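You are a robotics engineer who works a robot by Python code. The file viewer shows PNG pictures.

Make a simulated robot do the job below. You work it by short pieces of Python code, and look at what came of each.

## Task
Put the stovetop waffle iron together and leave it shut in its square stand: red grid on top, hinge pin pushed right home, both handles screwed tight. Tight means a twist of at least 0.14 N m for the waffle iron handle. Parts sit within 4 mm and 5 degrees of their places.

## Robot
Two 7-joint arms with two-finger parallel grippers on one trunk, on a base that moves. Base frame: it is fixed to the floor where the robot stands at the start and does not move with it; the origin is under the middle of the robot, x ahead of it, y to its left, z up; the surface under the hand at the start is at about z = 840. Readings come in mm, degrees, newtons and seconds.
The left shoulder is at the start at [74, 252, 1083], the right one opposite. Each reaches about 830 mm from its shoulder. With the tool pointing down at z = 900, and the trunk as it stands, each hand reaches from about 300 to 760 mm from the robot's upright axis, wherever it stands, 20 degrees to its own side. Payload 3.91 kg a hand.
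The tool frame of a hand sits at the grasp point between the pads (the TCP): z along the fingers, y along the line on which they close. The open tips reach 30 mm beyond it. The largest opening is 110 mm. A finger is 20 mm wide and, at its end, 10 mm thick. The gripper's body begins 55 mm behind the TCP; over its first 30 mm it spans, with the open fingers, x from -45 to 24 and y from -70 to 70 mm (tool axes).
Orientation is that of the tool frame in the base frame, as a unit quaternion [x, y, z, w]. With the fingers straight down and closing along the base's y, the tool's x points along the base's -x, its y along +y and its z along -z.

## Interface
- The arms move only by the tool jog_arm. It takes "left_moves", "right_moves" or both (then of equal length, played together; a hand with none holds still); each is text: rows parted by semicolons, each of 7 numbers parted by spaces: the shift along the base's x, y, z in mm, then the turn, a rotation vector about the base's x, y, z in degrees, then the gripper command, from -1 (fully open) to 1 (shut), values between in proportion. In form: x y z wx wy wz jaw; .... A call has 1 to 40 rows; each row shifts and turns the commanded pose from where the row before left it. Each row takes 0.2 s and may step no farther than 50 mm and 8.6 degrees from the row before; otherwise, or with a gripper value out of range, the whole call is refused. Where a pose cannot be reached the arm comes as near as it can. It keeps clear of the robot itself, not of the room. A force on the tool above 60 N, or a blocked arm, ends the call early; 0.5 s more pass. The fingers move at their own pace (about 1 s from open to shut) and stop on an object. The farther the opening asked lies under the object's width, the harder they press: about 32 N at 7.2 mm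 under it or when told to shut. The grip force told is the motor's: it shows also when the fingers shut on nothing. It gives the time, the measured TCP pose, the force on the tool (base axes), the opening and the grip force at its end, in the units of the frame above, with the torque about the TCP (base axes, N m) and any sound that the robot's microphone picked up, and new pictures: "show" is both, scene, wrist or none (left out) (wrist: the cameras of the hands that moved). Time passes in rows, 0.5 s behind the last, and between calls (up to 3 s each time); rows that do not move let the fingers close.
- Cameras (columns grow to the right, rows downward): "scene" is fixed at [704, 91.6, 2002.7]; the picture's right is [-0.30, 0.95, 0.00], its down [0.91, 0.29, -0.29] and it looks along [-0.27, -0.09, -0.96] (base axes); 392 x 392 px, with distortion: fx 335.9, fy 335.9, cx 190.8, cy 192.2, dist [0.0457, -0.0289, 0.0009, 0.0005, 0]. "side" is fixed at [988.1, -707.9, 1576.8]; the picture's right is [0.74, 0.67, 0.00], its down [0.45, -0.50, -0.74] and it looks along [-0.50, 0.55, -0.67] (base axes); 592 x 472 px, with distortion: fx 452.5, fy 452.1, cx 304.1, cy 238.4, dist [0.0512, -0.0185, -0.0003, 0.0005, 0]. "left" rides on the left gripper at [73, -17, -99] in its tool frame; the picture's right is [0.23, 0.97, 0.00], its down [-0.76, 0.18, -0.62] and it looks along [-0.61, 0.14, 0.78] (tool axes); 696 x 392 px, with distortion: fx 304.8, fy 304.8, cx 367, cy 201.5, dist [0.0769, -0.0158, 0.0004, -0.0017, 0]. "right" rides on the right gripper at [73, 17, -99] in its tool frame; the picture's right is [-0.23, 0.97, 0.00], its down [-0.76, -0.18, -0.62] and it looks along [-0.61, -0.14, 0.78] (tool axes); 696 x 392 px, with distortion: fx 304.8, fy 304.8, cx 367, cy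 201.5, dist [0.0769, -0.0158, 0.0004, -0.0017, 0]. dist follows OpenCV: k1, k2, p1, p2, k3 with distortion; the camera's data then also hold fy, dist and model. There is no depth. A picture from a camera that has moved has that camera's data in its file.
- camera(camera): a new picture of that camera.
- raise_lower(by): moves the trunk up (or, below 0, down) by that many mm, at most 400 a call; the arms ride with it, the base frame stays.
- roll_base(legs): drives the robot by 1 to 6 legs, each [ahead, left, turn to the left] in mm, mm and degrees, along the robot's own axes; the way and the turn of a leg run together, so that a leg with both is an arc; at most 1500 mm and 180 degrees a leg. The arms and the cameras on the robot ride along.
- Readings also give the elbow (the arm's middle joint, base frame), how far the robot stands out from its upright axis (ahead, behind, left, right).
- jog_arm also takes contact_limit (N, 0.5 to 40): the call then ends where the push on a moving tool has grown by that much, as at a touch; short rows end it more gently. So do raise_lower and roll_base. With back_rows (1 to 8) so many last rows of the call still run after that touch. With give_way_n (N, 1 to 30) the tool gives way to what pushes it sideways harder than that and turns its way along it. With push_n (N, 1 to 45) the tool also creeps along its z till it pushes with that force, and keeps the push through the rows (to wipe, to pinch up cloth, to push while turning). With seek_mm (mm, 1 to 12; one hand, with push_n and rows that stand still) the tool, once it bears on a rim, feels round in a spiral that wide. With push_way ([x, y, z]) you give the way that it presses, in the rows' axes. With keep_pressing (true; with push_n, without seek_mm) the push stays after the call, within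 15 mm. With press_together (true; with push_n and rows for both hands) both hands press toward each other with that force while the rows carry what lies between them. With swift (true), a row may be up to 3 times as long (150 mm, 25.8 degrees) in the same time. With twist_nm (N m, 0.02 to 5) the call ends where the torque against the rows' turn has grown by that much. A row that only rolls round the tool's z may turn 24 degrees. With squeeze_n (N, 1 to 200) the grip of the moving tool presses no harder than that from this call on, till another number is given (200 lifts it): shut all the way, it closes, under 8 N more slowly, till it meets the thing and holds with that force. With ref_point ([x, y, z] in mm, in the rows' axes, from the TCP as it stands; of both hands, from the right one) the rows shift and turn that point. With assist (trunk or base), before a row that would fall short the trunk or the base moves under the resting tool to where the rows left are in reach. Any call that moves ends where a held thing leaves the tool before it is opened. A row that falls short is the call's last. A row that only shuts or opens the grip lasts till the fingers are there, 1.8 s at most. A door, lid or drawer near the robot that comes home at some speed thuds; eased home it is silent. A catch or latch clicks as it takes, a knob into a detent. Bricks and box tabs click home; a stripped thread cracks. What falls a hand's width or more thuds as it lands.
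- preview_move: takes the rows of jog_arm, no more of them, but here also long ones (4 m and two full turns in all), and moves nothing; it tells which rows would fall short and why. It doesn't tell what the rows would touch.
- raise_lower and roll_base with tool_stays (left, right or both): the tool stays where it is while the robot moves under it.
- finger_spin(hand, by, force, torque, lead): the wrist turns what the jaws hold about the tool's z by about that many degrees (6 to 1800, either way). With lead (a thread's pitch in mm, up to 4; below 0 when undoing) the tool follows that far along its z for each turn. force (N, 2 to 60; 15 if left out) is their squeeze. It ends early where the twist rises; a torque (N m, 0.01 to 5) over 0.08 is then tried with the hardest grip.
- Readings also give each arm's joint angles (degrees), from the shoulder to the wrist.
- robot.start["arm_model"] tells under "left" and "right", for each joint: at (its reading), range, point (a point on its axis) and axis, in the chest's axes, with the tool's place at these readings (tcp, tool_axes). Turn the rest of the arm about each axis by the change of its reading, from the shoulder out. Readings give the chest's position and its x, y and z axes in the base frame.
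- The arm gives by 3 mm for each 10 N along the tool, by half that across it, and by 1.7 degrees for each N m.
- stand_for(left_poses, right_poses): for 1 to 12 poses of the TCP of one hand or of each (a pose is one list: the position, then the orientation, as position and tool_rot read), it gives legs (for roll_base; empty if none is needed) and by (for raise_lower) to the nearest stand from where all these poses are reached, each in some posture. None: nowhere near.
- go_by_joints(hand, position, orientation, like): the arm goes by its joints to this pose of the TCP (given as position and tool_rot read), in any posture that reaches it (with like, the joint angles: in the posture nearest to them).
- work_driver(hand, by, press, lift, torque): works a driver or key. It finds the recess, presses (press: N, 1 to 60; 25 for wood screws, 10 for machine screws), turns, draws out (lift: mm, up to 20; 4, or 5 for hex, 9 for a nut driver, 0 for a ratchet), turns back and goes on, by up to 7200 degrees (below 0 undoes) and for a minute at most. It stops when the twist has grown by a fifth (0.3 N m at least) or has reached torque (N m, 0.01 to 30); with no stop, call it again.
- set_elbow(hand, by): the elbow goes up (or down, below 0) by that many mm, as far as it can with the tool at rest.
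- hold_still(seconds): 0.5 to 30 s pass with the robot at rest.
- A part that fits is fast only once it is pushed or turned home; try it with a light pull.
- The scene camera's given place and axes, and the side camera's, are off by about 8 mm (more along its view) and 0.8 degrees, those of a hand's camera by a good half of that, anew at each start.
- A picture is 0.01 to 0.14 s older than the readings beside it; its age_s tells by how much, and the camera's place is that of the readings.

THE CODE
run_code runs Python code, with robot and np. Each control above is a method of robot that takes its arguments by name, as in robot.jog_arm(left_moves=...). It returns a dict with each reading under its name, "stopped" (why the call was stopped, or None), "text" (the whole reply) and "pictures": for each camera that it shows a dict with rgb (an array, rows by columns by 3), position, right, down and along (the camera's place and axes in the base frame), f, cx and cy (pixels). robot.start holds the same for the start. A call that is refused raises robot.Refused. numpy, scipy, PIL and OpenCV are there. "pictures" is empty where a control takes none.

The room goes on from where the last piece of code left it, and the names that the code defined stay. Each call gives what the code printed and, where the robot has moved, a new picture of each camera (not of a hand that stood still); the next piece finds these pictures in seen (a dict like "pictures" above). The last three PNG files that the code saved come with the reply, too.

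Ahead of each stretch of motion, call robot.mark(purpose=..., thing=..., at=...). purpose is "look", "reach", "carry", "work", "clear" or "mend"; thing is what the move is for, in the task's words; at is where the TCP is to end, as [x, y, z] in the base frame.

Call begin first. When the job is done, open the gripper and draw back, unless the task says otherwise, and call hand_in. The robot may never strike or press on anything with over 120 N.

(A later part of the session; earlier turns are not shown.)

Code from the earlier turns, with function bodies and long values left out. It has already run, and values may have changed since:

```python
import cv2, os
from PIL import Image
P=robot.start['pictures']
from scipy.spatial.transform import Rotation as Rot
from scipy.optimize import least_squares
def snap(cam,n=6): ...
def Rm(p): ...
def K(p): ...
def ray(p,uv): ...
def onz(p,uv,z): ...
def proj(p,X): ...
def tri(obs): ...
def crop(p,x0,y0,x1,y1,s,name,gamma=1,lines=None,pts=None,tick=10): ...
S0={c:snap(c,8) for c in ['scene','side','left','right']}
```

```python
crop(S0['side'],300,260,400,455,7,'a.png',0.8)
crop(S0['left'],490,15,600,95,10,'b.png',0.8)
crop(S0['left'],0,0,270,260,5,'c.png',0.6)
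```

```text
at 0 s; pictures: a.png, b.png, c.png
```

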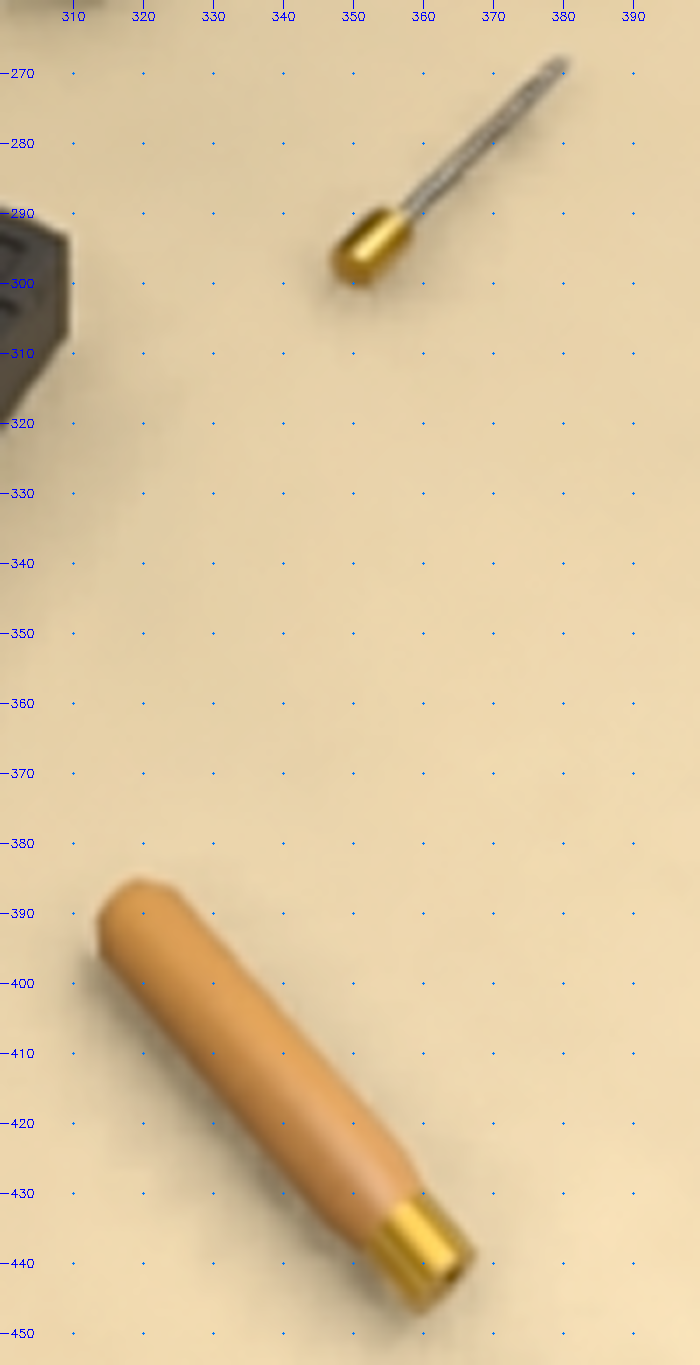

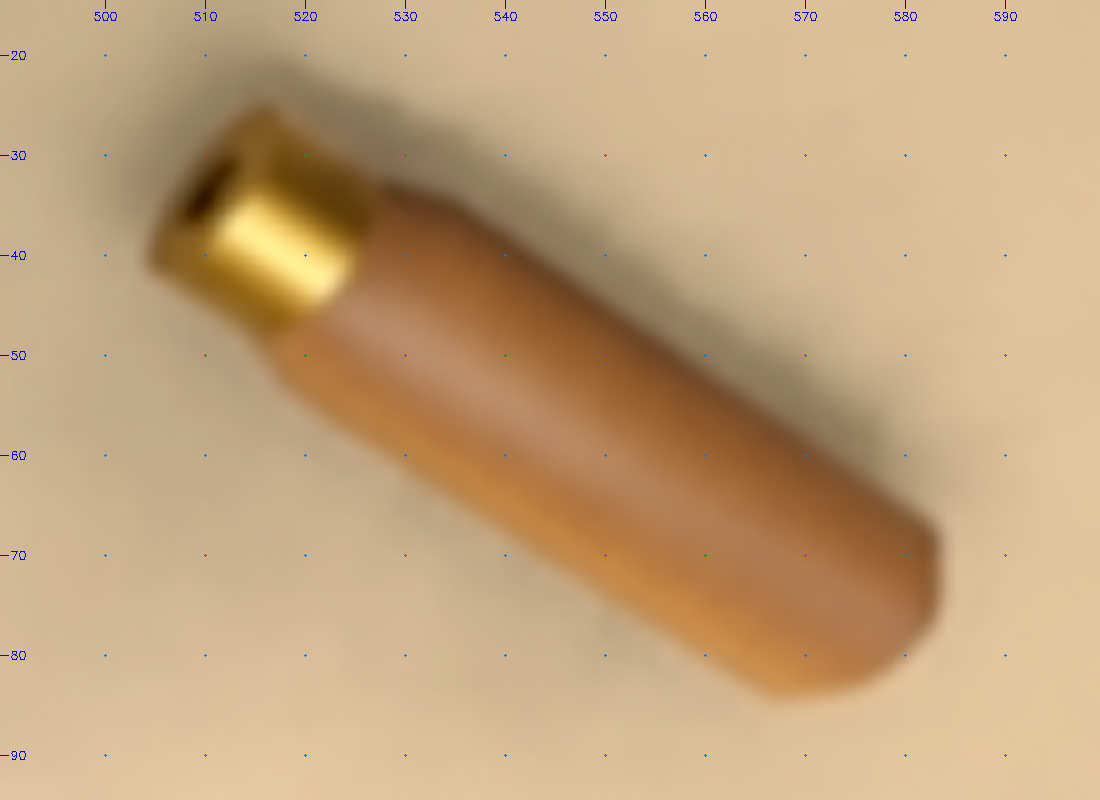

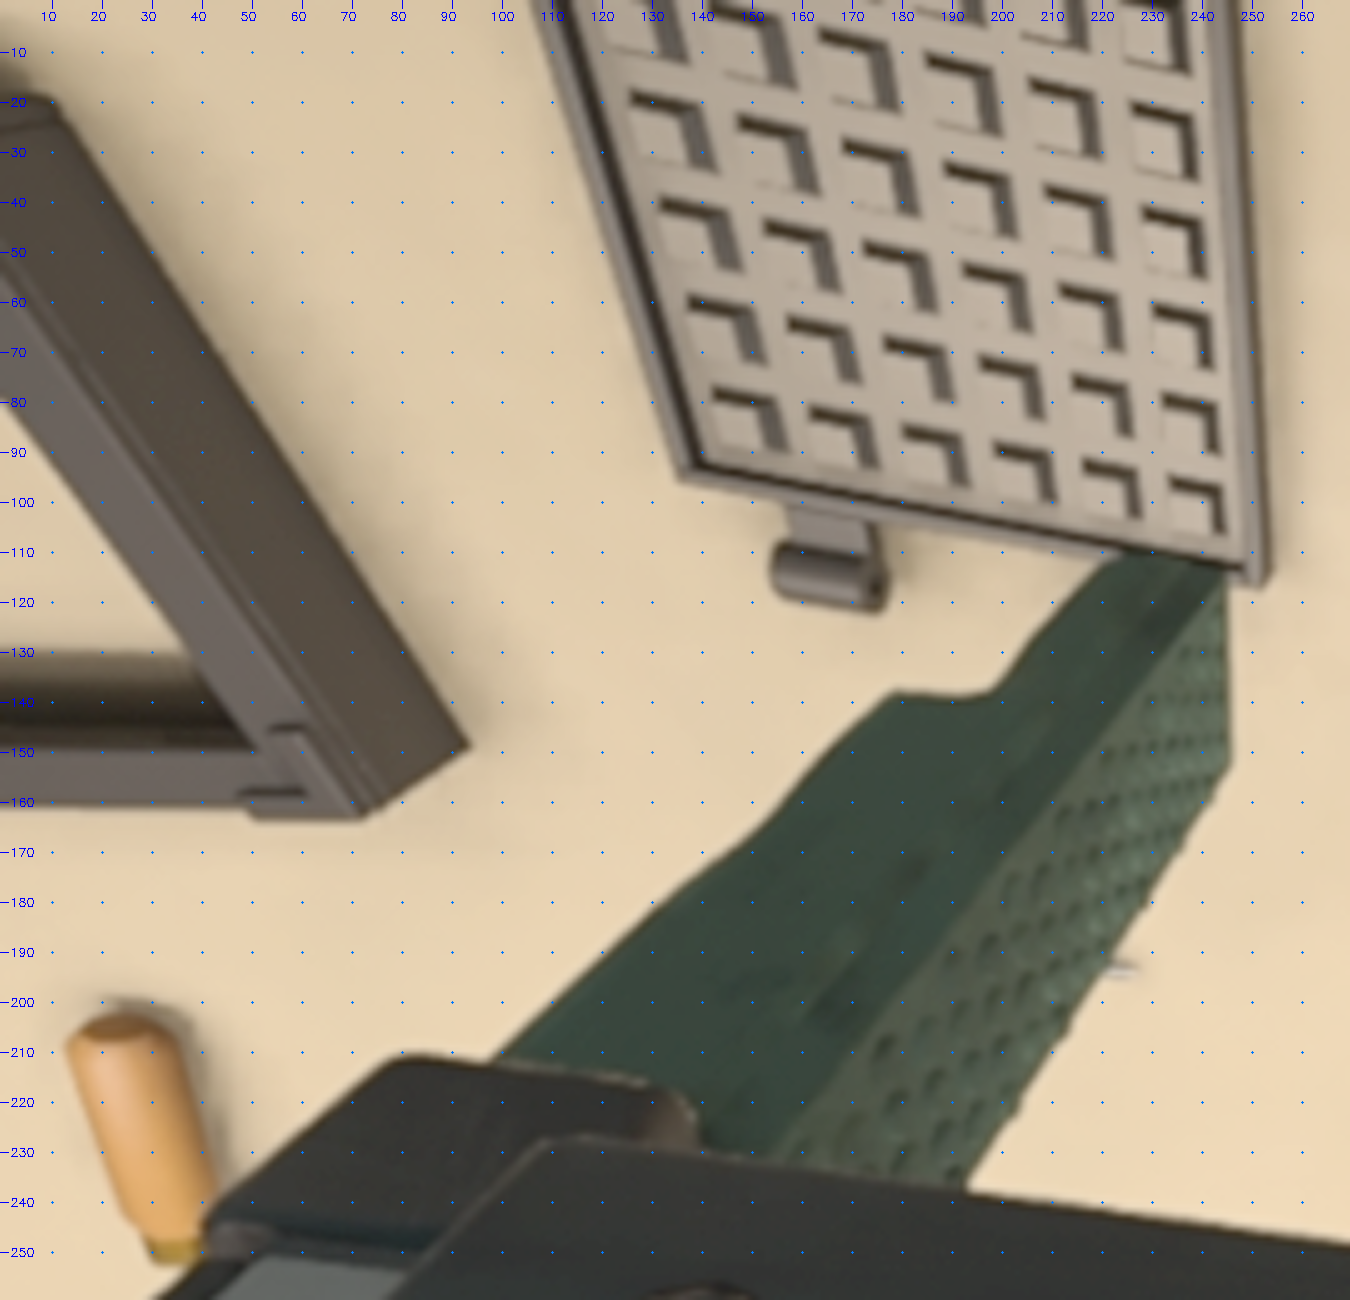

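```python
def adj(p,e):
    # e: 3 shift (camera axes, mm) + 3 rot (camera axes, deg)
    q=dict(p); R=Rm(p); U,_,Vt=np.linalg.svd(R); R=U@Vt
    q['position']=np.array(p['position'])+R.T@e[:3]
    R2=Rot.from_rotvec(np.radians(e[3:])).as_matrix()@R
    q['right'],q['down'],q['along']=R2; return q
def Rz(a): return Rot.from_euler('z',a,degrees=True).as_matrix()
def Rx(a): return Rot.from_euler('x',a,degrees=True).as_matrix()
def Ry(a): return Rot.from_euler('y',a,degrees=True).as_matrix()
CN=['scene','side','left','right']
obs0=[('S',(-1,-1,1),{'side':(185.8,319.5),'right':(215.5,83.5),'scene':(59,177.5)}),
('S',(-1,1,1),{'side':(239,263),'right':(343.5,12.5),'scene':(107,181.3)}),
('S',(1,1,1),{'side':(309.3,293.3),'right':(402,147.5),'left':(72,163.8)}),
('S',(1,-1,1),{'side':(261.5,358),'right':(297.5,189.7),'scene':(49,225)}),
('S',(-1,-1,0),{'side':(189.5,334)}),
('S',(1,1,0),{'side':(309.3,307),'left':(94,149),'scene':(103.3,231.5)}),
('S',(1,-1,0),{'side':(263,372.5)}),
('S',(-1,1,0),{'right':(345.5,6.5)}),
('B',(-1,-1,1),{'scene':(148.7,170),'side':(251,228.5)}),
('B',(-1,1,1),{'scene':(188,180),'side':(292,199)}),
('B',(1,1,1),{'scene':(177.3,219.5),'side':(337.7,223),'left':(251,117.5)}),
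('B',(1,-1,1),{'scene':(136.5,208.7),'side':(297.5,256),'left':(135,96),'right':(458,38)}),
('R',(1,-1,1),{'scene':(198.5,218),'left':(303.5,111),'side':(347,204.5)}),
('R',(-1,-1,1),{'scene':(242,219.5),'left':(408.7,106.5),'side':(368.3,175)}),
('R',(-1,1,1),{'scene':(242,263.8),'left':(404.7,191.5),'side':(421.7,189)}),
('R',(1,1,1),{'scene':(197.3,262),'left':(318.3,194.5),'side':(403.7,222),'right':(680,79)})]
def unpack(x):
    E={c:x[6*i:6*i+6] for i,c in enumerate(CN)}
    o=x[24:]
    return E,{'S':o[0:3],'B':o[3:6],'R':o[6:9]},o[9:]
def res(x):
    E,O,(Ws,Hs,W,H,zt)=unpack(x); C={c:adj(S0[c],E[c]) for c in CN}; r=[]
    for n,l,d in obs0:
        w,h=(Ws,Hs) if n=='S' else (W,H)
        X=Rz(O[n][2])@np.array([l[0]*w/2,l[1]*w/2,l[2]*h])+[O[n][0],O[n][1],zt]
        for c,uv in d.items(): r+=list((proj(C[c],X)-uv)/0.5)
    for c in CN:
        s=1 if c in('scene','side') else .55
        r+=list(E[c][:3]/(np.array([5,5,8])*s))+list(E[c][3:]/(0.5*s))
    r.append((zt-840)/3)
    return np.array(r)
x0=np.r_[np.zeros(24),520,-380,10,420,-100,0,510,140,-75,170,40,140,12,840]
sol=least_squares(res,x0); E,O,dm=unpack(sol.x); print(E,O,dm,np.sqrt(np.mean(sol.fun**2)))
print(np.sqrt(np.diag(np.linalg.inv(sol.jac.T@sol.jac)))[24:])
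C0={c:adj(S0[c],E[c]) for c in CN}
```

```text
{'scene': array([-1.72,  0.03,  2.81,  0.1 ,  0.35, -0.2 ]), 'side': array([ 3.45,  5.36, -0.37,  0.49, -0.02, -0.24]), 'left': array([ 0.53,  0.68, -1.7 , -0.08,  0.22, -0.36]), 'right': array([-0.26, -1.49, -1.68, -0.15, -0.01,  0.55])} {'S': array([ 541.13, -370.63,   12.6 ]), 'B': array([ 419.26, -113.34,    2.3 ]), 'R': array([515.93, 126.78, -74.76])} [169.95  44.22 149.21  12.15 841.15] 0.5128175737285383
[2.52 2.4  0.2  2.47 2.11 0.27 2.63 2.41 0.24 0.92 0.82 0.79 1.08 2.39]
at 0 s; pictures: none, as the robot has not moved
```

```python
zt=dm[4]
def loc(n,X): return Rz(-O[n][2])@(X-[O[n][0],O[n][1],zt])
def T(name,n=None,**d):
    X,e=tri([(C0[c],uv) for c,uv in d.items()]); print(name,X,loc(n,X) if n else '',e); return X
T('red stud tip','R',left=(428,166),scene=(252.8,250.6),side=(409,179.3))
T('red stem end','R',left=(421.5,167.5),scene=(249.5,250.5),side=(407.7,181))
T('black stud tip','B',scene=(179.3,168.5),side=(269,203))
T('black stem end','B',scene=(178.4,171.3),side=(272.5,204.8))
T('red knuckle near bore','R',left=(296,141),scene=(192.7,230.3),right=(664,1),side=(361.5,214))
T('red knuckle far bore','R',left=(303,174),scene=(192,247.7),right=(663,53),side=(383,221))
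T('blk knuckle -y inner','B',left=(175,117),right=(498.5,44.5),side=(317,249.5))
T('blk knuckle -y outer','B',left=(156,113),right=(478.5,50),side=(311.5,254))
T('blk knuckle +y inner','B',right=(554.7,28),side=(333.5,235.3))
T('blk knuckle +y outer','B',right=(576,22),side=(338,231.5))
T('guide inner C','S',right=(394,145),left=(61,159),side=(303.5,294.3))
T('guide inner B','S',right=(340,25),side=(240,266.8))
T('guide inner A','S',right=(226,87),side=(191.7,318.3))
T('guide inner D','S',right=(299,184),side=(260,353))
T('hole A','S',right=(242,90),side=(202,319.5))
T('hole B','S',right=(337,40),side=(241.5,274))
T('hole C','S',right=(383,140),side=(296,297.5),left=(51,149.5))
T('hole D','S',right=(302,173.5),side=(258.5,348.5))
T('pin tip',right=(533.5,133.7),side=(380.5,268),left=(227.5,193.7),scene=(149,260.2))
T('pin head end',right=(450,153.8),side=(350,297.5),scene=(116,251))
T('pin head in',right=(465,151),side=(355.3,292.3),scene=(122,252.6))
T('h1 bore',side=(364,442),scene=(30.5,291))
T('h1 butt',side=(318.5,390.5),left=(24,205),scene=(51,258.3))
T('h2 bore',left=(510,33.5),scene=(276,198),side=(356.5,148.5))
for uv in [(510,33.5),(578,77),(504,41),(516,24.5),(519,54),(533,34),(567,84.5),(583,67)]: print(uv,onz(C0['left'],uv,zt+13.5))
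for uv in [(364,442),(318.5,390.5),(360,447.5),(367.5,438.5),(330,415),(340,405.5)]: print(uv,onz(C0['side'],uv,zt+13.5))
crop(S0['side'],150,0,450,260,5,'a.png',0.7,tick=20)
crop(S0['scene'],0,0,392,392,3,'b.png',0.8,tick=20)
for uv in [(27,132),(339,207),(312,390),(0,365)]: print('table',onz(C0['scene'],uv,zt))
for uv in [(32,357),(381,121),(120,470),(560,470)]: print('table',onz(C0['side'],uv,zt))
```

```text
red stud tip [514.82 242.68 846.69] [-112.12   29.39    5.54] [array([0.1, 0.3]), array([0.1, 0. ]), array([-0.2,  0.1])]
red stem end [518.12 231.8  848.81] [-100.75   29.71    7.66] [array([-0.2, -0.1]), array([0.1, 0. ]), array([ 0., -0.])]
black stud tip [305.99 -87.75 847.58] [-112.14   30.11    6.43] [array([-0.1, -0.3]), array([0.4, 0.2])]
black stem end [317.78 -87.26 847.84] [-100.35   30.13    6.69] [array([-0. , -0.2]), array([0.2, 0.1])]
red knuckle near bore [512.98  27.94 854.21] [ 94.59 -28.83  13.06] [array([-0.4, -0. ]), array([-0.2,  0.6]), array([ 2.5, -1.7]), array([-0.5,  0.2])]
red knuckle far bore [569.11  43.35 854.99] [94.47 29.38 13.84] [array([-0.5, -0.5]), array([-0.1,  0.2]), array([ 0.2, -0.6]), array([ 0.4, -0.3])]
blk knuckle -y inner [ 514.76 -139.31  853.52] [ 94.39 -29.78  12.37] [array([-0.4, -0.4]), array([-0.1, -0. ]), array([ 0.3, -0. ])]
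blk knuckle -y outer [ 515.07 -161.52  854.91] [ 93.81 -51.98  13.76] [array([0.4, 0.5]), array([0.5, 0. ]), array([-0.5,  0.2])]
blk knuckle +y inner [512.54 -79.41 855.02] [94.57 30.16 13.87] [array([0.5, 0.1]), array([-0.2,  0.1])]
blk knuckle +y outer [511.51 -59.34 854.43] [94.34 50.26 13.28] [array([-1. , -0.2]), array([ 0.3, -0.3])]
guide inner C [ 599.52 -279.57  886.06] [76.85 76.14 44.91] [array([0.1, 0.1]), array([ 0.1, -0. ]), array([-0.1,  0. ])]
guide inner B [ 449.41 -312.58  884.98] [-76.84  76.66  43.83] [array([0.1, 0.1]), array([-0.1,  0. ])]
guide inner A [ 482.55 -462.41  884.94] [-77.18 -76.79  43.79] [array([-0.2, -0.1]), array([0.1, 0. ])]
guide inner D [ 632.88 -428.94  885.54] [ 76.83 -76.91  44.39] [array([-0.2, -0.1]), array([ 0.2, -0. ])]
hole A [ 492.16 -448.86  876.46] [-64.85 -65.66  35.31] [array([0.8, 0.3]), array([-0.5, -0. ])]
hole B [ 462.82 -320.7   879.06] [-65.53  65.82  37.91] [array([-0.2, -0.1]), array([ 0.1, -0. ])]
hole C [ 591.13 -292.54  880.49] [65.83 65.31 39.34] [array([ 0.4, -0.4]), array([-0.1,  0.2]), array([-0.3,  0.4])]
hole D [ 620.39 -421.16  878.15] [ 66.33 -66.59  37.  ] [array([-0.4, -0.1]), array([ 0.3, -0.1])]
pin tip [650.15 -81.78 842.78]  [array([-0.6,  0.2]), array([-0.1, -0. ]), array([-0.6,  0.1]), array([0.5, 0.1])]
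pin head end [ 654.59 -199.31  848.16]  [array([0.6, 0.7]), array([-0.6,  0.4]), array([ 0.2, -0. ])]
pin head in [ 653.91 -178.35  847.36]  [array([-0.3,  0.1]), array([-0. , -0.1]), array([0.1, 0.1])]
h1 bore [ 854.95 -417.17  854.14]  [array([1.2, 0.5]), array([ 0. , -0.6])]
h1 butt [ 741.93 -399.26  850.68]  [array([-0.6, -0.2]), array([1.3, 0.3]), array([-0.3, -0. ])]
h2 bore [312.39 273.51 848.21]  [array([ 0.8, -1.1]), array([-0.3,  0.2]), array([ 0.2, -0.2])]
(510, 33.5) [313.05 270.34 854.65]
(578, 77) [340.87 381.11 854.65]
(504, 41) [321.7  267.45 854.65]
(516, 24.5) [303.3  272.32 854.65]
(519, 54) [331.06 292.91 854.65]
(533, 34) [308.15 297.28 854.65]
(567, 84.5) [351.94 373.53 854.65]
(583, 67) [329.   379.18 854.65]
(364, 442) [ 853.22 -418.06  854.65]
(318.5, 390.5) [ 744.3  -400.64  854.65]
(360, 447.5) [ 853.63 -428.97  854.65]
(367.5, 438.5) [ 854.06 -410.    854.65]
(330, 415) [ 786.34 -420.52  854.65]
(340, 405.5) [ 788.26 -396.84  854.65]
table [ 336.66 -682.45  841.15]
table [275.34 492.43 841.15]
table [863.13 514.49 841.15]
table [1084.85 -416.68  841.15]
table [ 303.28 -695.05  841.15]
table [262.46 470.54 841.15]
table [ 599.6  -694.01  841.15]
table [1091.79 -245.75  841.15]
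at 0 s; pictures: a.png, b.png
```

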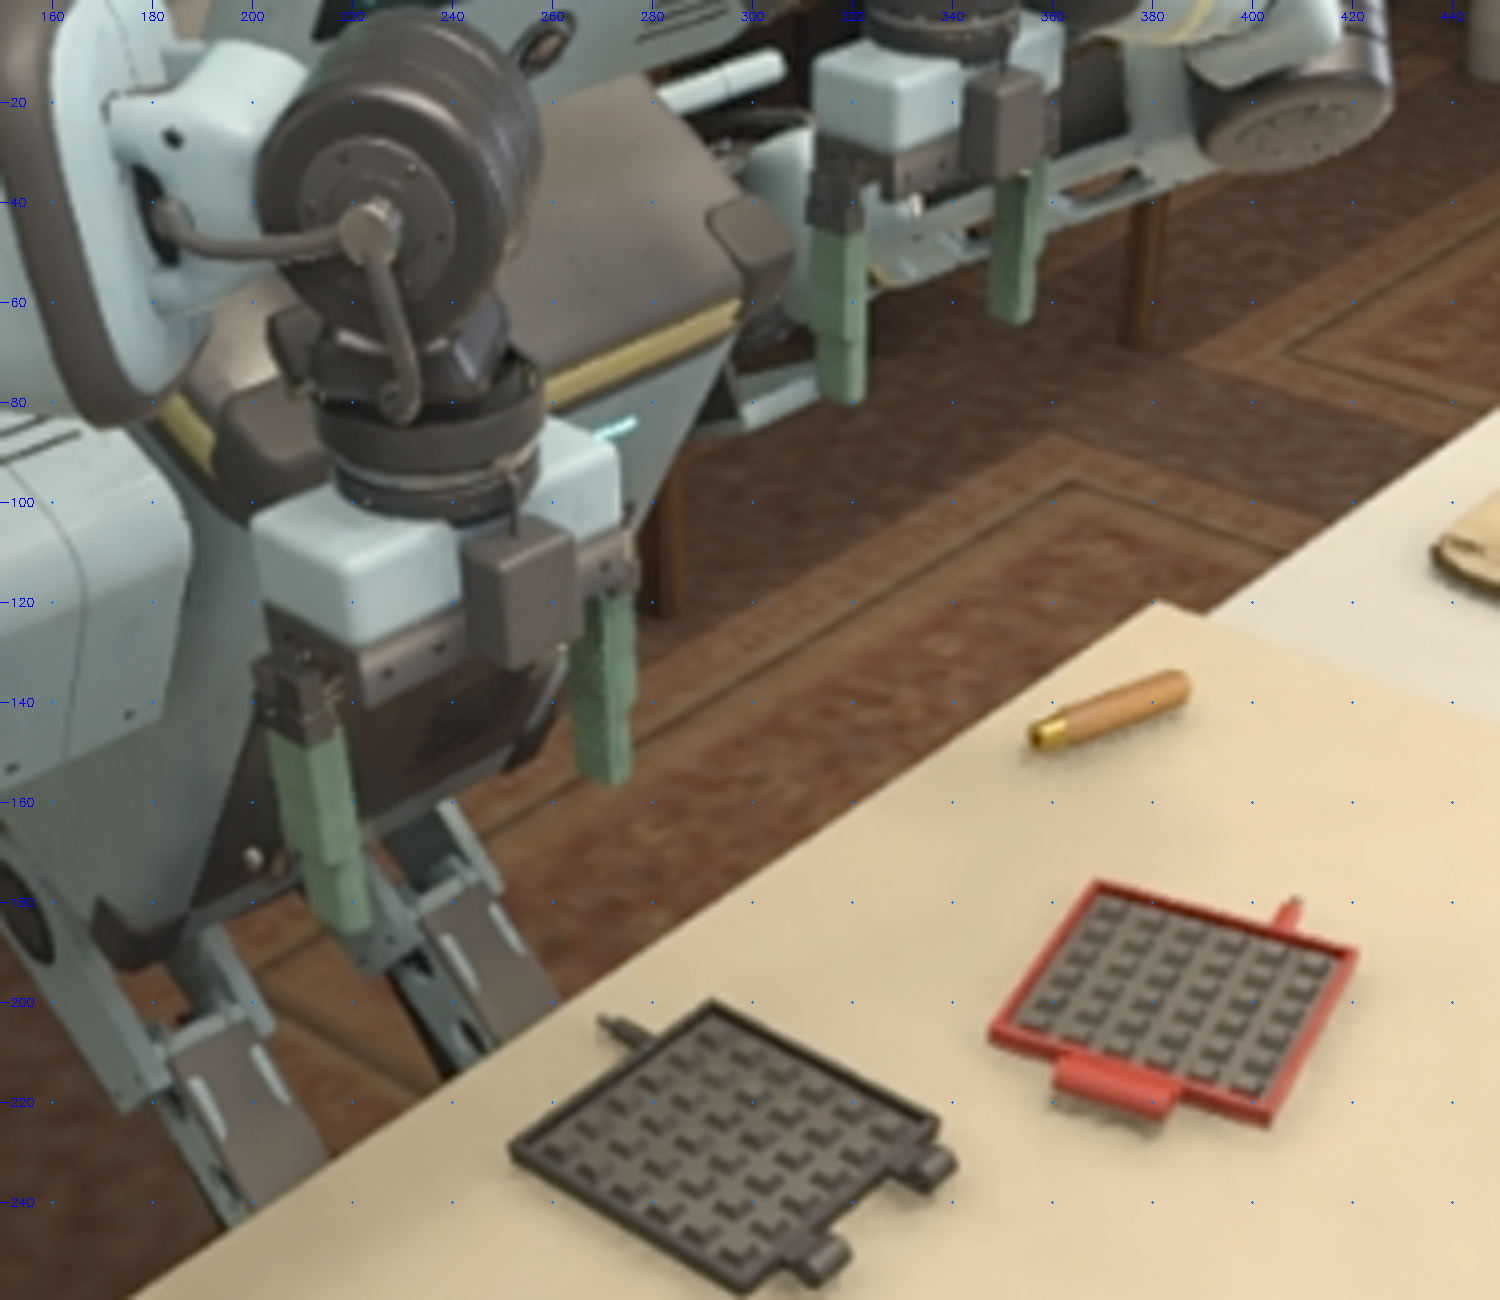

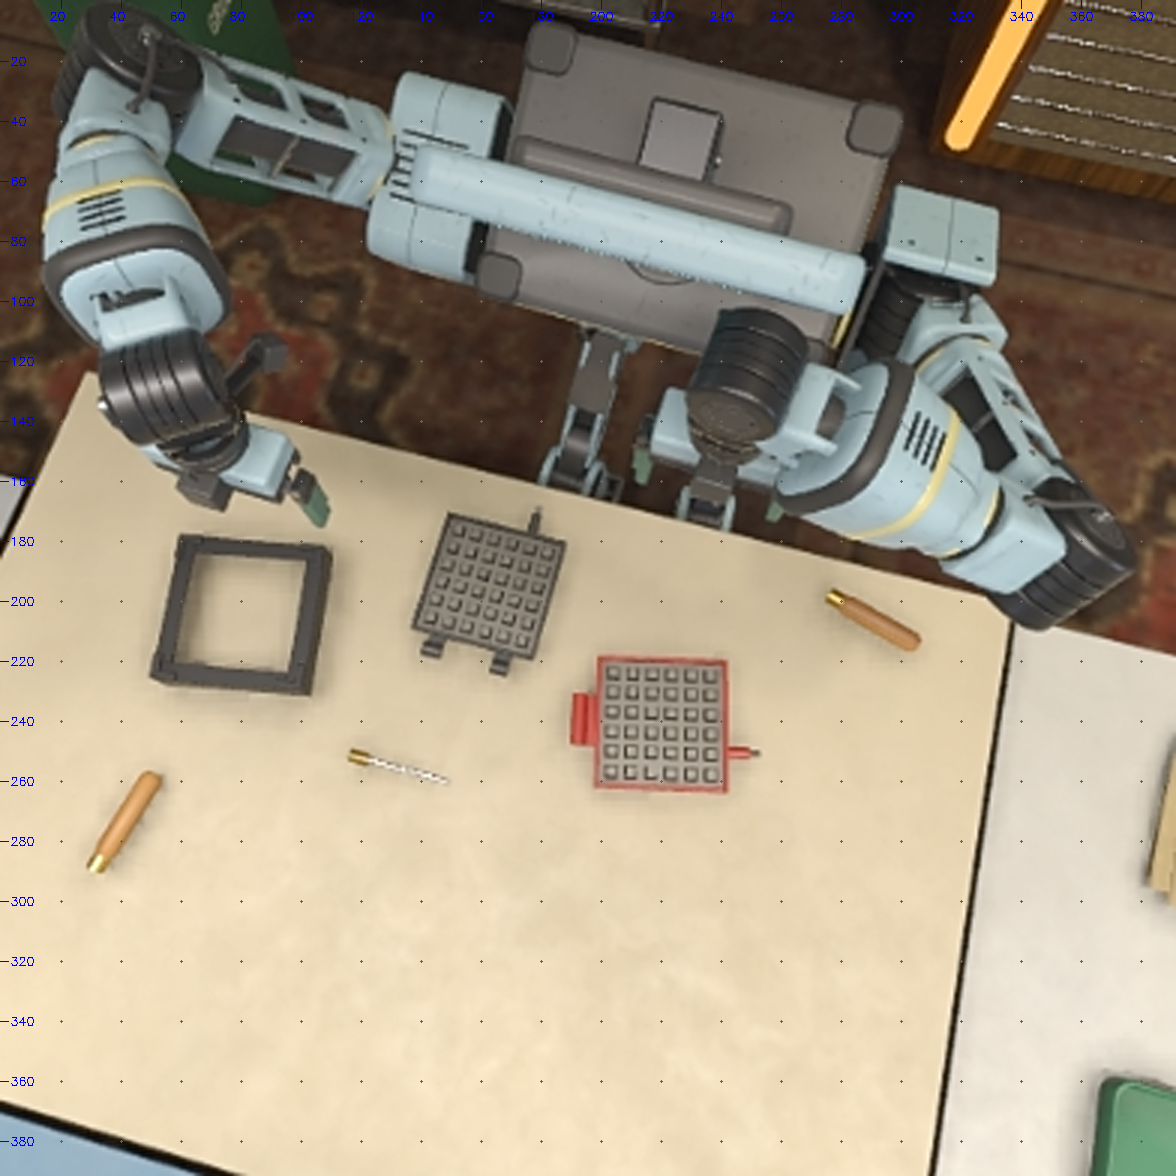

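```python
import time
t=time.time(); pr=snap('right',16); ps=snap('side',16); print(time.time()-t)
def stretch(p,lo,hi):
    q=dict(p); q['rgb']=np.clip((p['rgb'].astype(float)-lo)/(hi-lo)*255,0,255).astype(np.uint8); return q
crop(stretch(pr,0,130),465,0,590,65,11,'a.png',0.9)
crop(stretch(ps,20,110),295,218,348,265,20,'b.png',1)
crop(ps,0,0,330,472,3,'c.png',0.5,tick=20)
for z in (0,300,600):
    print(z,[onz(C0['scene'],uv,z) for uv in [(95,65),(85,5),(50,62)]])
    print(z,[onz(C0['side'],uv,z) for uv in [(58,288),(50,225),(25,150),(165,200),(140,170)]])
```

```text
12.297492265701294
0 [array([ -538.55, -1012.92,     0.  ]), array([ -994.78, -1273.62,     0.  ]), array([ -466.87, -1319.25,    -0.  ])]
0 [array([-762.76, -442.88,    0.  ]), array([-1214.71,  -263.41,     0.  ]), array([-2041.36,   -25.84,     0.  ]), array([-952.39,  263.63,    0.  ]), array([-1312.95,   337.46,     0.  ])]
300 [array([-352.2 , -847.53,  300.  ]), array([ -740.  , -1069.12,   300.  ]), array([ -291.27, -1107.91,   300.  ])]
300 [array([-427.88, -493.53,  300.  ]), array([-793.64, -348.28,  300.  ]), array([-1462.63,  -156.02,   300.  ]), array([-581.34,   78.25,  300.  ]), array([-873.14,  138.  ,  300.  ])]
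600 [array([-165.85, -682.13,  600.  ]), array([-485.21, -864.62,  600.  ]), array([-115.67, -896.56,  600.  ])]
600 [array([ -92.99, -544.17,  600.  ]), array([-372.56, -433.15,  600.  ]), array([-883.91, -286.19,  600.  ]), array([-210.29, -107.13,  600.  ]), array([-433.32,  -61.46,  600.  ])]
at 0 s; pictures: a.png, b.png, c.png
```

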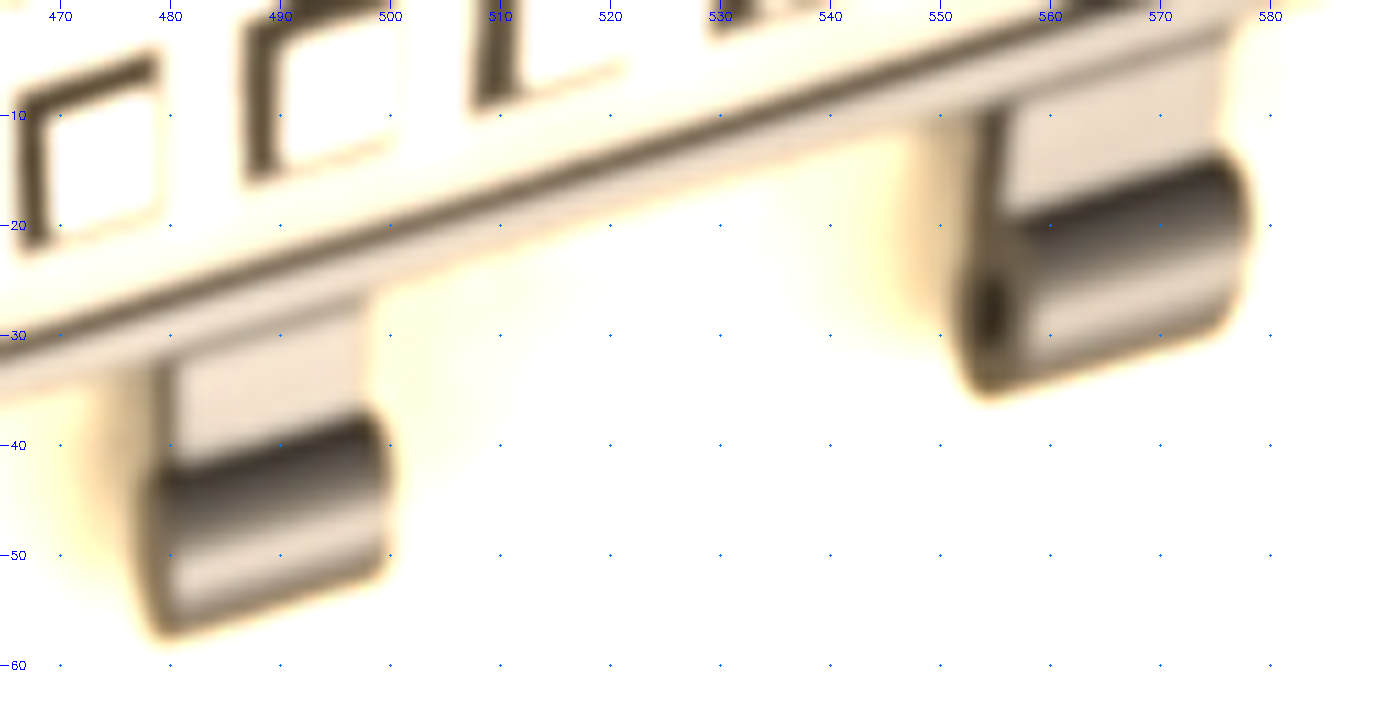

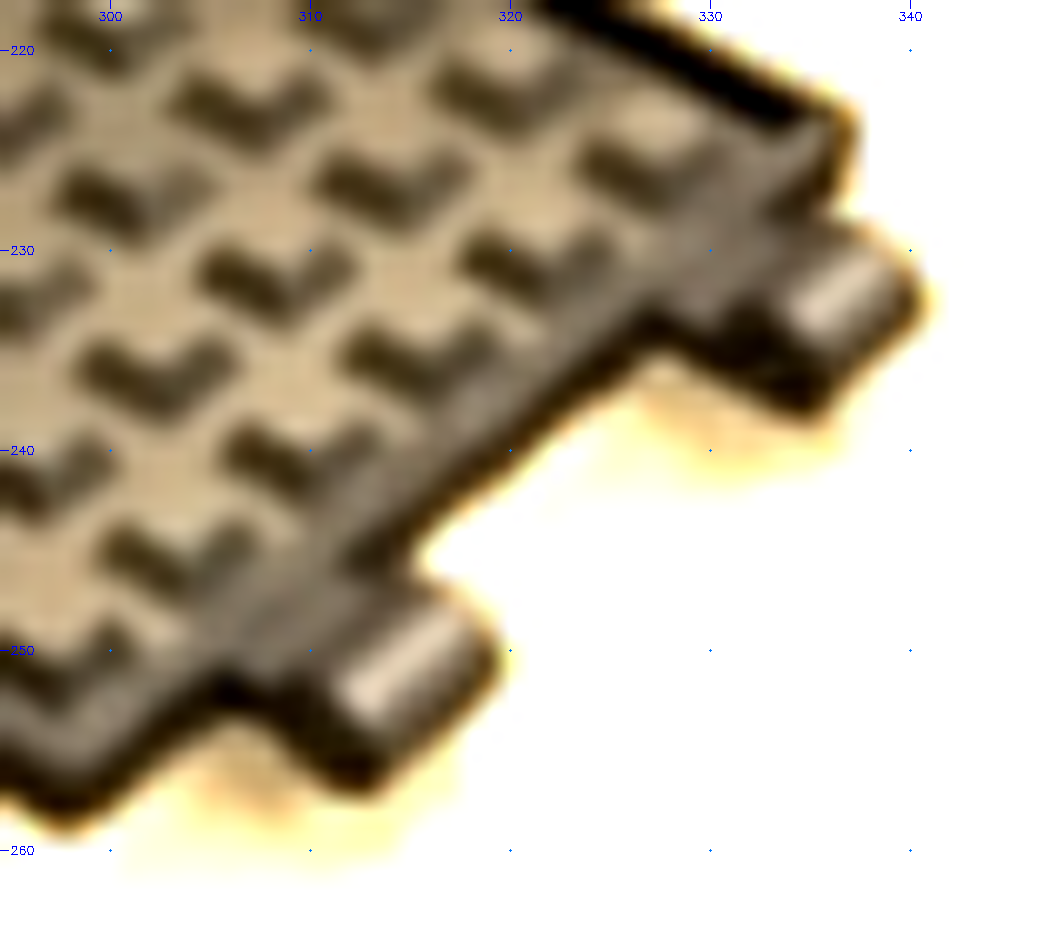

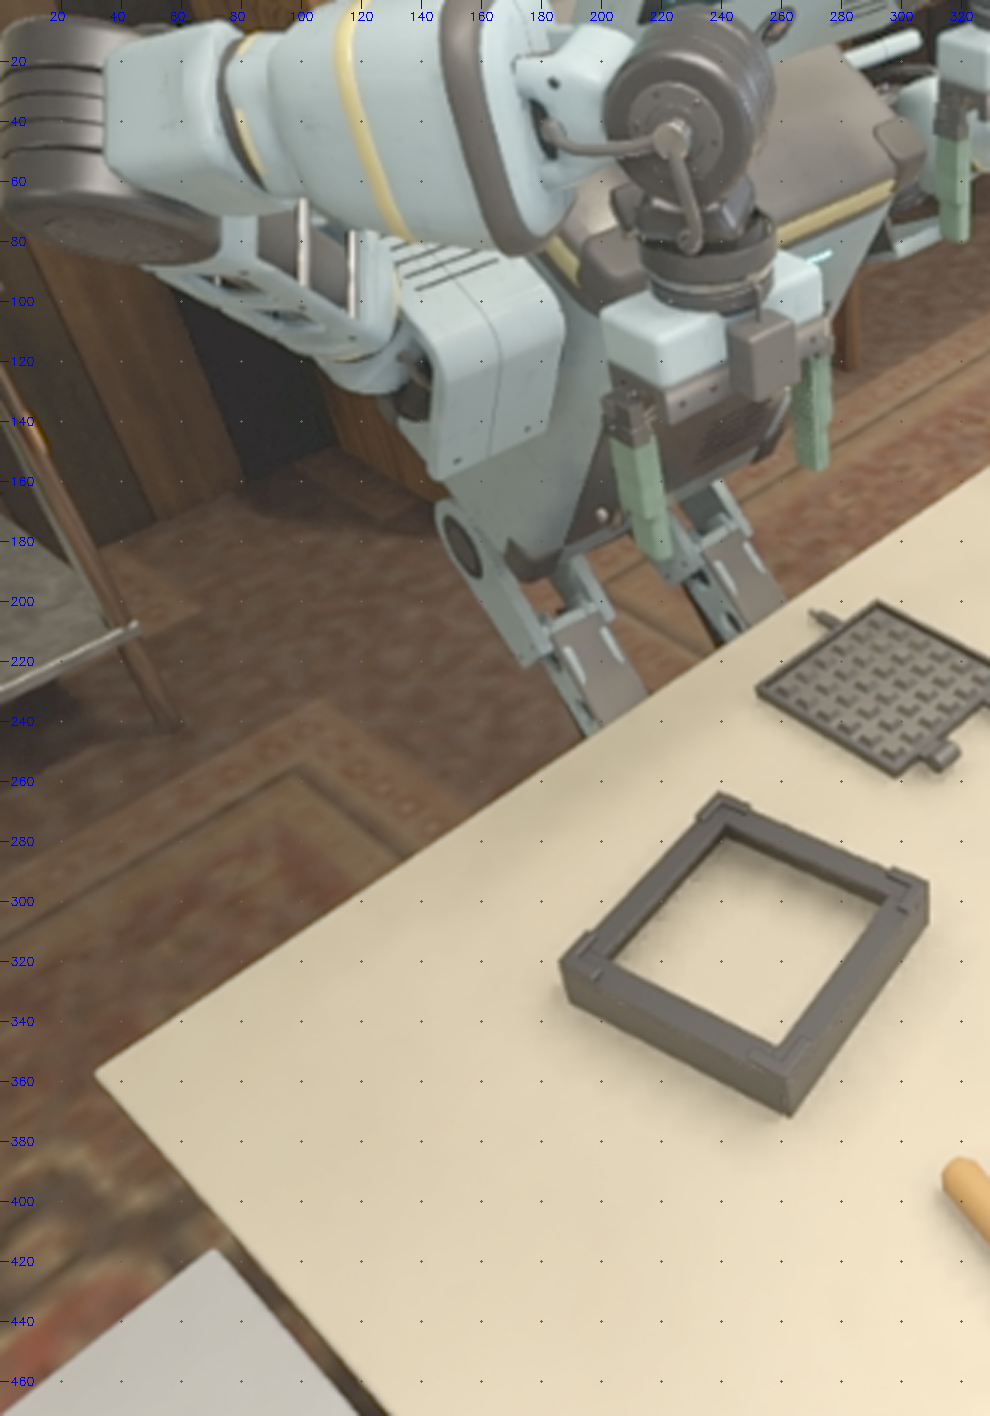

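```python
AM=robot.start['arm_model']; st=robot.start
def fk(h,q):
    m=AM[h]; R=np.eye(3); t=np.zeros(3); pts=[]
    for i in range(7):
        p=np.array(m['point'][i]); a=np.array(m['axis'][i]); a=a/np.linalg.norm(a)
        pts.append(R@p+t)
        Ri=Rot.from_rotvec(a*np.radians(q[i]-m['at'][i])).as_matrix()
        t=t+R@(p-Ri@p); R=R@Ri
    return R@np.array(m['tcp'])+t, R@np.array(m['tool_axes']).T, np.array(pts)
CA=np.array(st['chest axes']).T; CP=np.array(st['chest position'])
for h in ('left','right'):
    p,R,pts=fk(h,AM[h]['at']); print(CA@p+CP,(CA@R).round(2).tolist(),pts@CA.T+CP)
D=np.diag([-1.,1,-1])
def ori(psi,beta=0,roll=0): return Rz(psi)@Rx(roll)@Ry(-beta)@D
def quat(R): return Rot.from_matrix(R).as_quat()
def ik(h,p,R,q0,cp,ca=None):
    ca=CA if ca is None else ca
    rg=np.array(AM[h]['range']); pl=ca.T@(np.array(p)-cp); Rl=ca.T@R
    q0=np.clip(q0,rg[:,0]+.5,rg[:,1]-.5)
    def f(q):
        a,b,_=fk(h,q); return np.r_[a-pl,np.degrees(Rot.from_matrix(b@Rl.T).as_rotvec())*3,(q-q0)*0.01]
    s=least_squares(f,q0,bounds=(rg[:,0],rg[:,1])); return s.x,np.linalg.norm(s.fun[:6]),fk(h,s.x)[2]@ca.T+cp
def W(n,l): return Rz(O[n][2])@np.array(l,float)+[O[n][0],O[n][1],zt]
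Lp=[('bk',W('B',[90,0,32]),ori(2.3)),('bk st',W('S',[90,0,72]),ori(12.6)),('red',W('R',[94,0,32]),ori(105.2)),('red up',np.array([500,0,1150]),ori(105.2,-90)),
('pin',np.array([654,-189,872]),ori(-178)),('pin+',np.array([654,-189,872]),ori(2)),('pin in',W('S',[94,62,75]),ori(12.6)),('h2',np.array([327,325,873]),ori(-104)),('h2 on',W('S',[-160,30,62]),ori(12.6))]
Rp=[('bk',W('B',[-88,30,31]),ori(2.3)),('bk st',W('S',[-88,30,72]),ori(12.6)),('red',np.array([500,-150,970]),ori(105,90)),('h1',np.array([770,-404,868]),ori(-9,35)),('h1 on',W('S',[-190,-30,72]),ori(12.6,35))]
for b in ([0,-300,0],[30,-350,0]):
    print(b)
    for h,L in (('left',Lp),('right',Rp)):
        q=np.array(AM[h]['at']); q1=None
        for n,p,R in L:
            q2,e,pts=ik(h,p,R,q,CP+b); print(h,n,q2.round(0),round(e,1),pts[3].round(0))
            if q1 is None: q=q1=q2
r=robot.stand_for(left_poses=[list(p)+list(quat(R)) for n,p,R in Lp],right_poses=[list(p)+list(quat(R)) for n,p,R in Rp]); print(r['text'])
```

```text
[ 351.1   102.6  1176.63] [[-1.0, -0.0, -0.0], [-0.0, 1.0, -0.0], [0.0, -0.0, -1.0]] [[  73.95  182.1  1082.31]
 [  73.95  252.1  1082.31]
 [ 155.94  296.   1118.46]
 [ 352.73  374.5  1219.96]
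 [ 369.32  291.   1277.53]
 [ 351.21  102.9  1366.66]
 [ 351.18  102.8  1311.63]]
[ 473.35 -287.5  1159.58] [[-1.0, -0.0, 0.0], [-0.0, 1.0, -0.0], [-0.0, -0.0, -1.0]] [[  73.95 -181.9  1082.31]
 [  73.95 -251.9  1082.31]
 [ 109.15 -317.2  1149.12]
 [ 215.84 -452.8  1308.42]
 [ 306.46 -412.5  1335.44]
 [ 473.19 -287.4  1349.54]
 [ 473.22 -287.4  1294.6 ]]
[0, -300, 0]
left bk [ 117.   41.  -88.  104.  -93.   90. -115.] 0.0 [ 342.  150. 1063.]
left bk st [ 122.  -14.  -87.   31.  -92.   93. -123.] 0.0 [ 390. -156. 1090.]
left red [116.  56. -86.  96. -93.  90. -35.] 0.0 [ 286.  210. 1065.]
left red up [116.  80. -72. 103.  -8.  53. -74.] 0.0 [ 163.  274. 1083.]
left pin [116.  12. -84.  54. -97.  91.  44.] 0.0 [ 405.   -7. 1058.]
left pin+ [ 118.   12.  -88.   54.  -93.   90. -136.] 0.0 [ 405.   -6. 1066.]
left pin in [ 122.    2.  -86.   54.  -92.   93. -115.] 0.0 [ 408.  -66. 1089.]
left h2 [  -3.  147.  -49.  100. -164.  -36. -172.] 10.0 [ 238.  152. 1294.]
left h2 on [120.   1. -87. 102. -91.  93. -66.] 0.0 [ 407.  -69. 1076.]
right bk [-66. 147.  84. 131.  74. -43.  99.] 225.6 [ 367. -708. 1044.]
right bk st [-56. 147.  90. 116.  92. -82.  70.] 32.2 [ 369. -708. 1098.]
right red [-66. 147.  84. 107.   6.  18.  74.] 99.0 [ 367. -708. 1043.]
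right h1 [-66. 147.  88.  83.  50. -48.  69.] 94.5 [ 367. -708. 1045.]
right h1 on [-66. 140.  97. 144.  63. -98.  89.] 39.2 [ 346. -743. 1053.]
[30, -350, 0]
left bk [ 116.   52.  -87.  113.  -93.   90. -117.] 0.0 [ 333.  144. 1062.]
left bk st [ 121.    3.  -86.   61.  -92.   94. -110.] 0.0 [ 438. -109. 1085.]
left red [115.  65. -85. 100. -93.  90. -39.] 0.0 [ 273.  190. 1066.]
left red up [120.  87. -78. 102.  -4.  60. -77.] 0.0 [ 152.  233. 1088.]
left pin [114.  24. -82.  70. -98.  93.  48.] 0.0 [ 418.   10. 1050.]
left pin+ [ 117.   24.  -87.   70.  -94.   90. -132.] 0.0 [ 419.   11. 1063.]
left pin in [ 121.   14.  -86.   73.  -91.   94. -109.] 0.0 [ 434.  -44. 1084.]
left h2 [  -6.  145.  -54.   94. -164.  -40. -172.] 16.4 [ 273.  112. 1280.]
left h2 on [119.   9. -87. 116. -90.  94. -61.] 0.0 [ 437.  -74. 1074.]
right bk [-66. 147.  83. 133.  72. -38. 102.] 268.4 [ 397. -758. 1043.]
right bk st [-57. 147.  90. 121.  91. -75.  76.] 62.1 [ 399. -758. 1095.]
right red [-66. 147.  84. 113.   7.  11.  72.] 134.7 [ 397. -758. 1043.]
right h1 [-66. 147.  87.  90.  48. -49.  75.] 108.1 [ 397. -758. 1045.]
right h1 on [-58. 147.  90. 144.  67. -92.  98.] 44.4 [ 399. -758. 1088.]
legs: None
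by: None
at 0 s; pictures: scene, side
```

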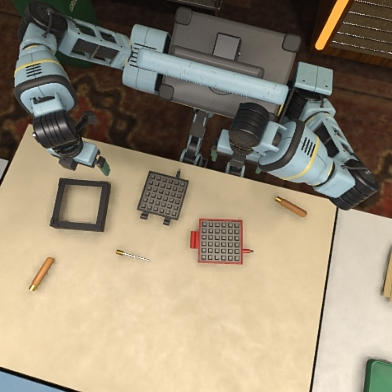

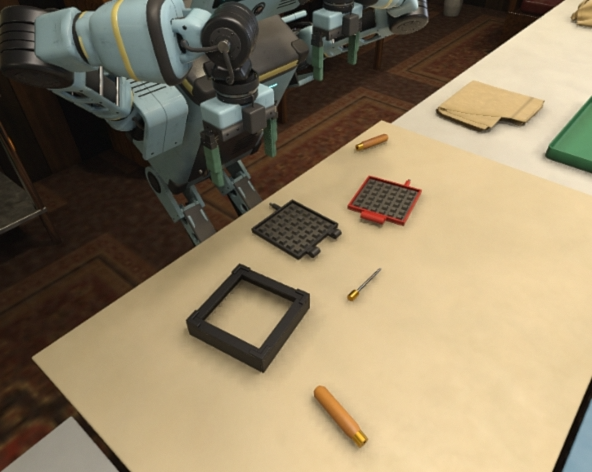

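```python
print([onz(C0['scene'],(215,112),z) for z in (900,1000,1100)])
robot.mark(purpose="reach",thing="black grid",at=[509,-110,873])
r=robot.roll_base(legs=[[35,-330,0]]); print(r['text']); last=r
S1={c:snap(c,4) for c in ['left','right']}
Image.fromarray(np.vstack([cv2.resize(S1[c]['rgb'],None,fx=2,fy=2,interpolation=cv2.INTER_CUBIC) for c in S1])).save('a.png')
```

```text
[array([ 76.53, -22.26, 900.  ]), array([ 133.55,  -12.08, 1000.  ]), array([ 190.58,   -1.9 , 1100.  ])]
clock: 3.7
left_position: [384.9, -212.0, 1177.1]
left_tool_rot: [-0.001, 1.0, -0.001, 0.0]
left_ft_force: [0.3, 0.2, 0.6]
left_torque: [0.01, 0.06, 0.04]
left_finger_gap: 109.8
left_grasp_force: 0.1
left_joint angles: [144.8, 26.1, -63.4, 108.2, -54.7, 115.2, -84.4]
left_elbow: [389.4, 60.8, 1222.0]
right_position: [509.0, -600.7, 1159.6]
right_tool_rot: [-0.002, 1.0, 0.0, 0.0]
right_ft_force: [-0.8, 0.4, 0.8]
right_torque: [-0.02, 0.02, -0.02]
right_finger_gap: 110.0
right_grasp_force: 0.1
right_joint angles: [3.2, 139.2, 47.4, 93.7, 132.6, -93.9, 36.9]
right_elbow: [252.4, -767.6, 1309.9]
trunk travel left (down, up): [-346.0, 168.0]
robot x, y, heading: [34.8, -314.9, 0.1]
stands out: [525.0, 307.0, 446.0, 534.0]
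chest position: [91.6, -314.2, 1092.7]
chest axes: [[0.8575, 0.0027, -0.5145], [-0.0031, 1.0, 0.0002], [0.5145, 0.0014, 0.8575]]
at 4 s; pictures: scene, right, left, side, a.png
```

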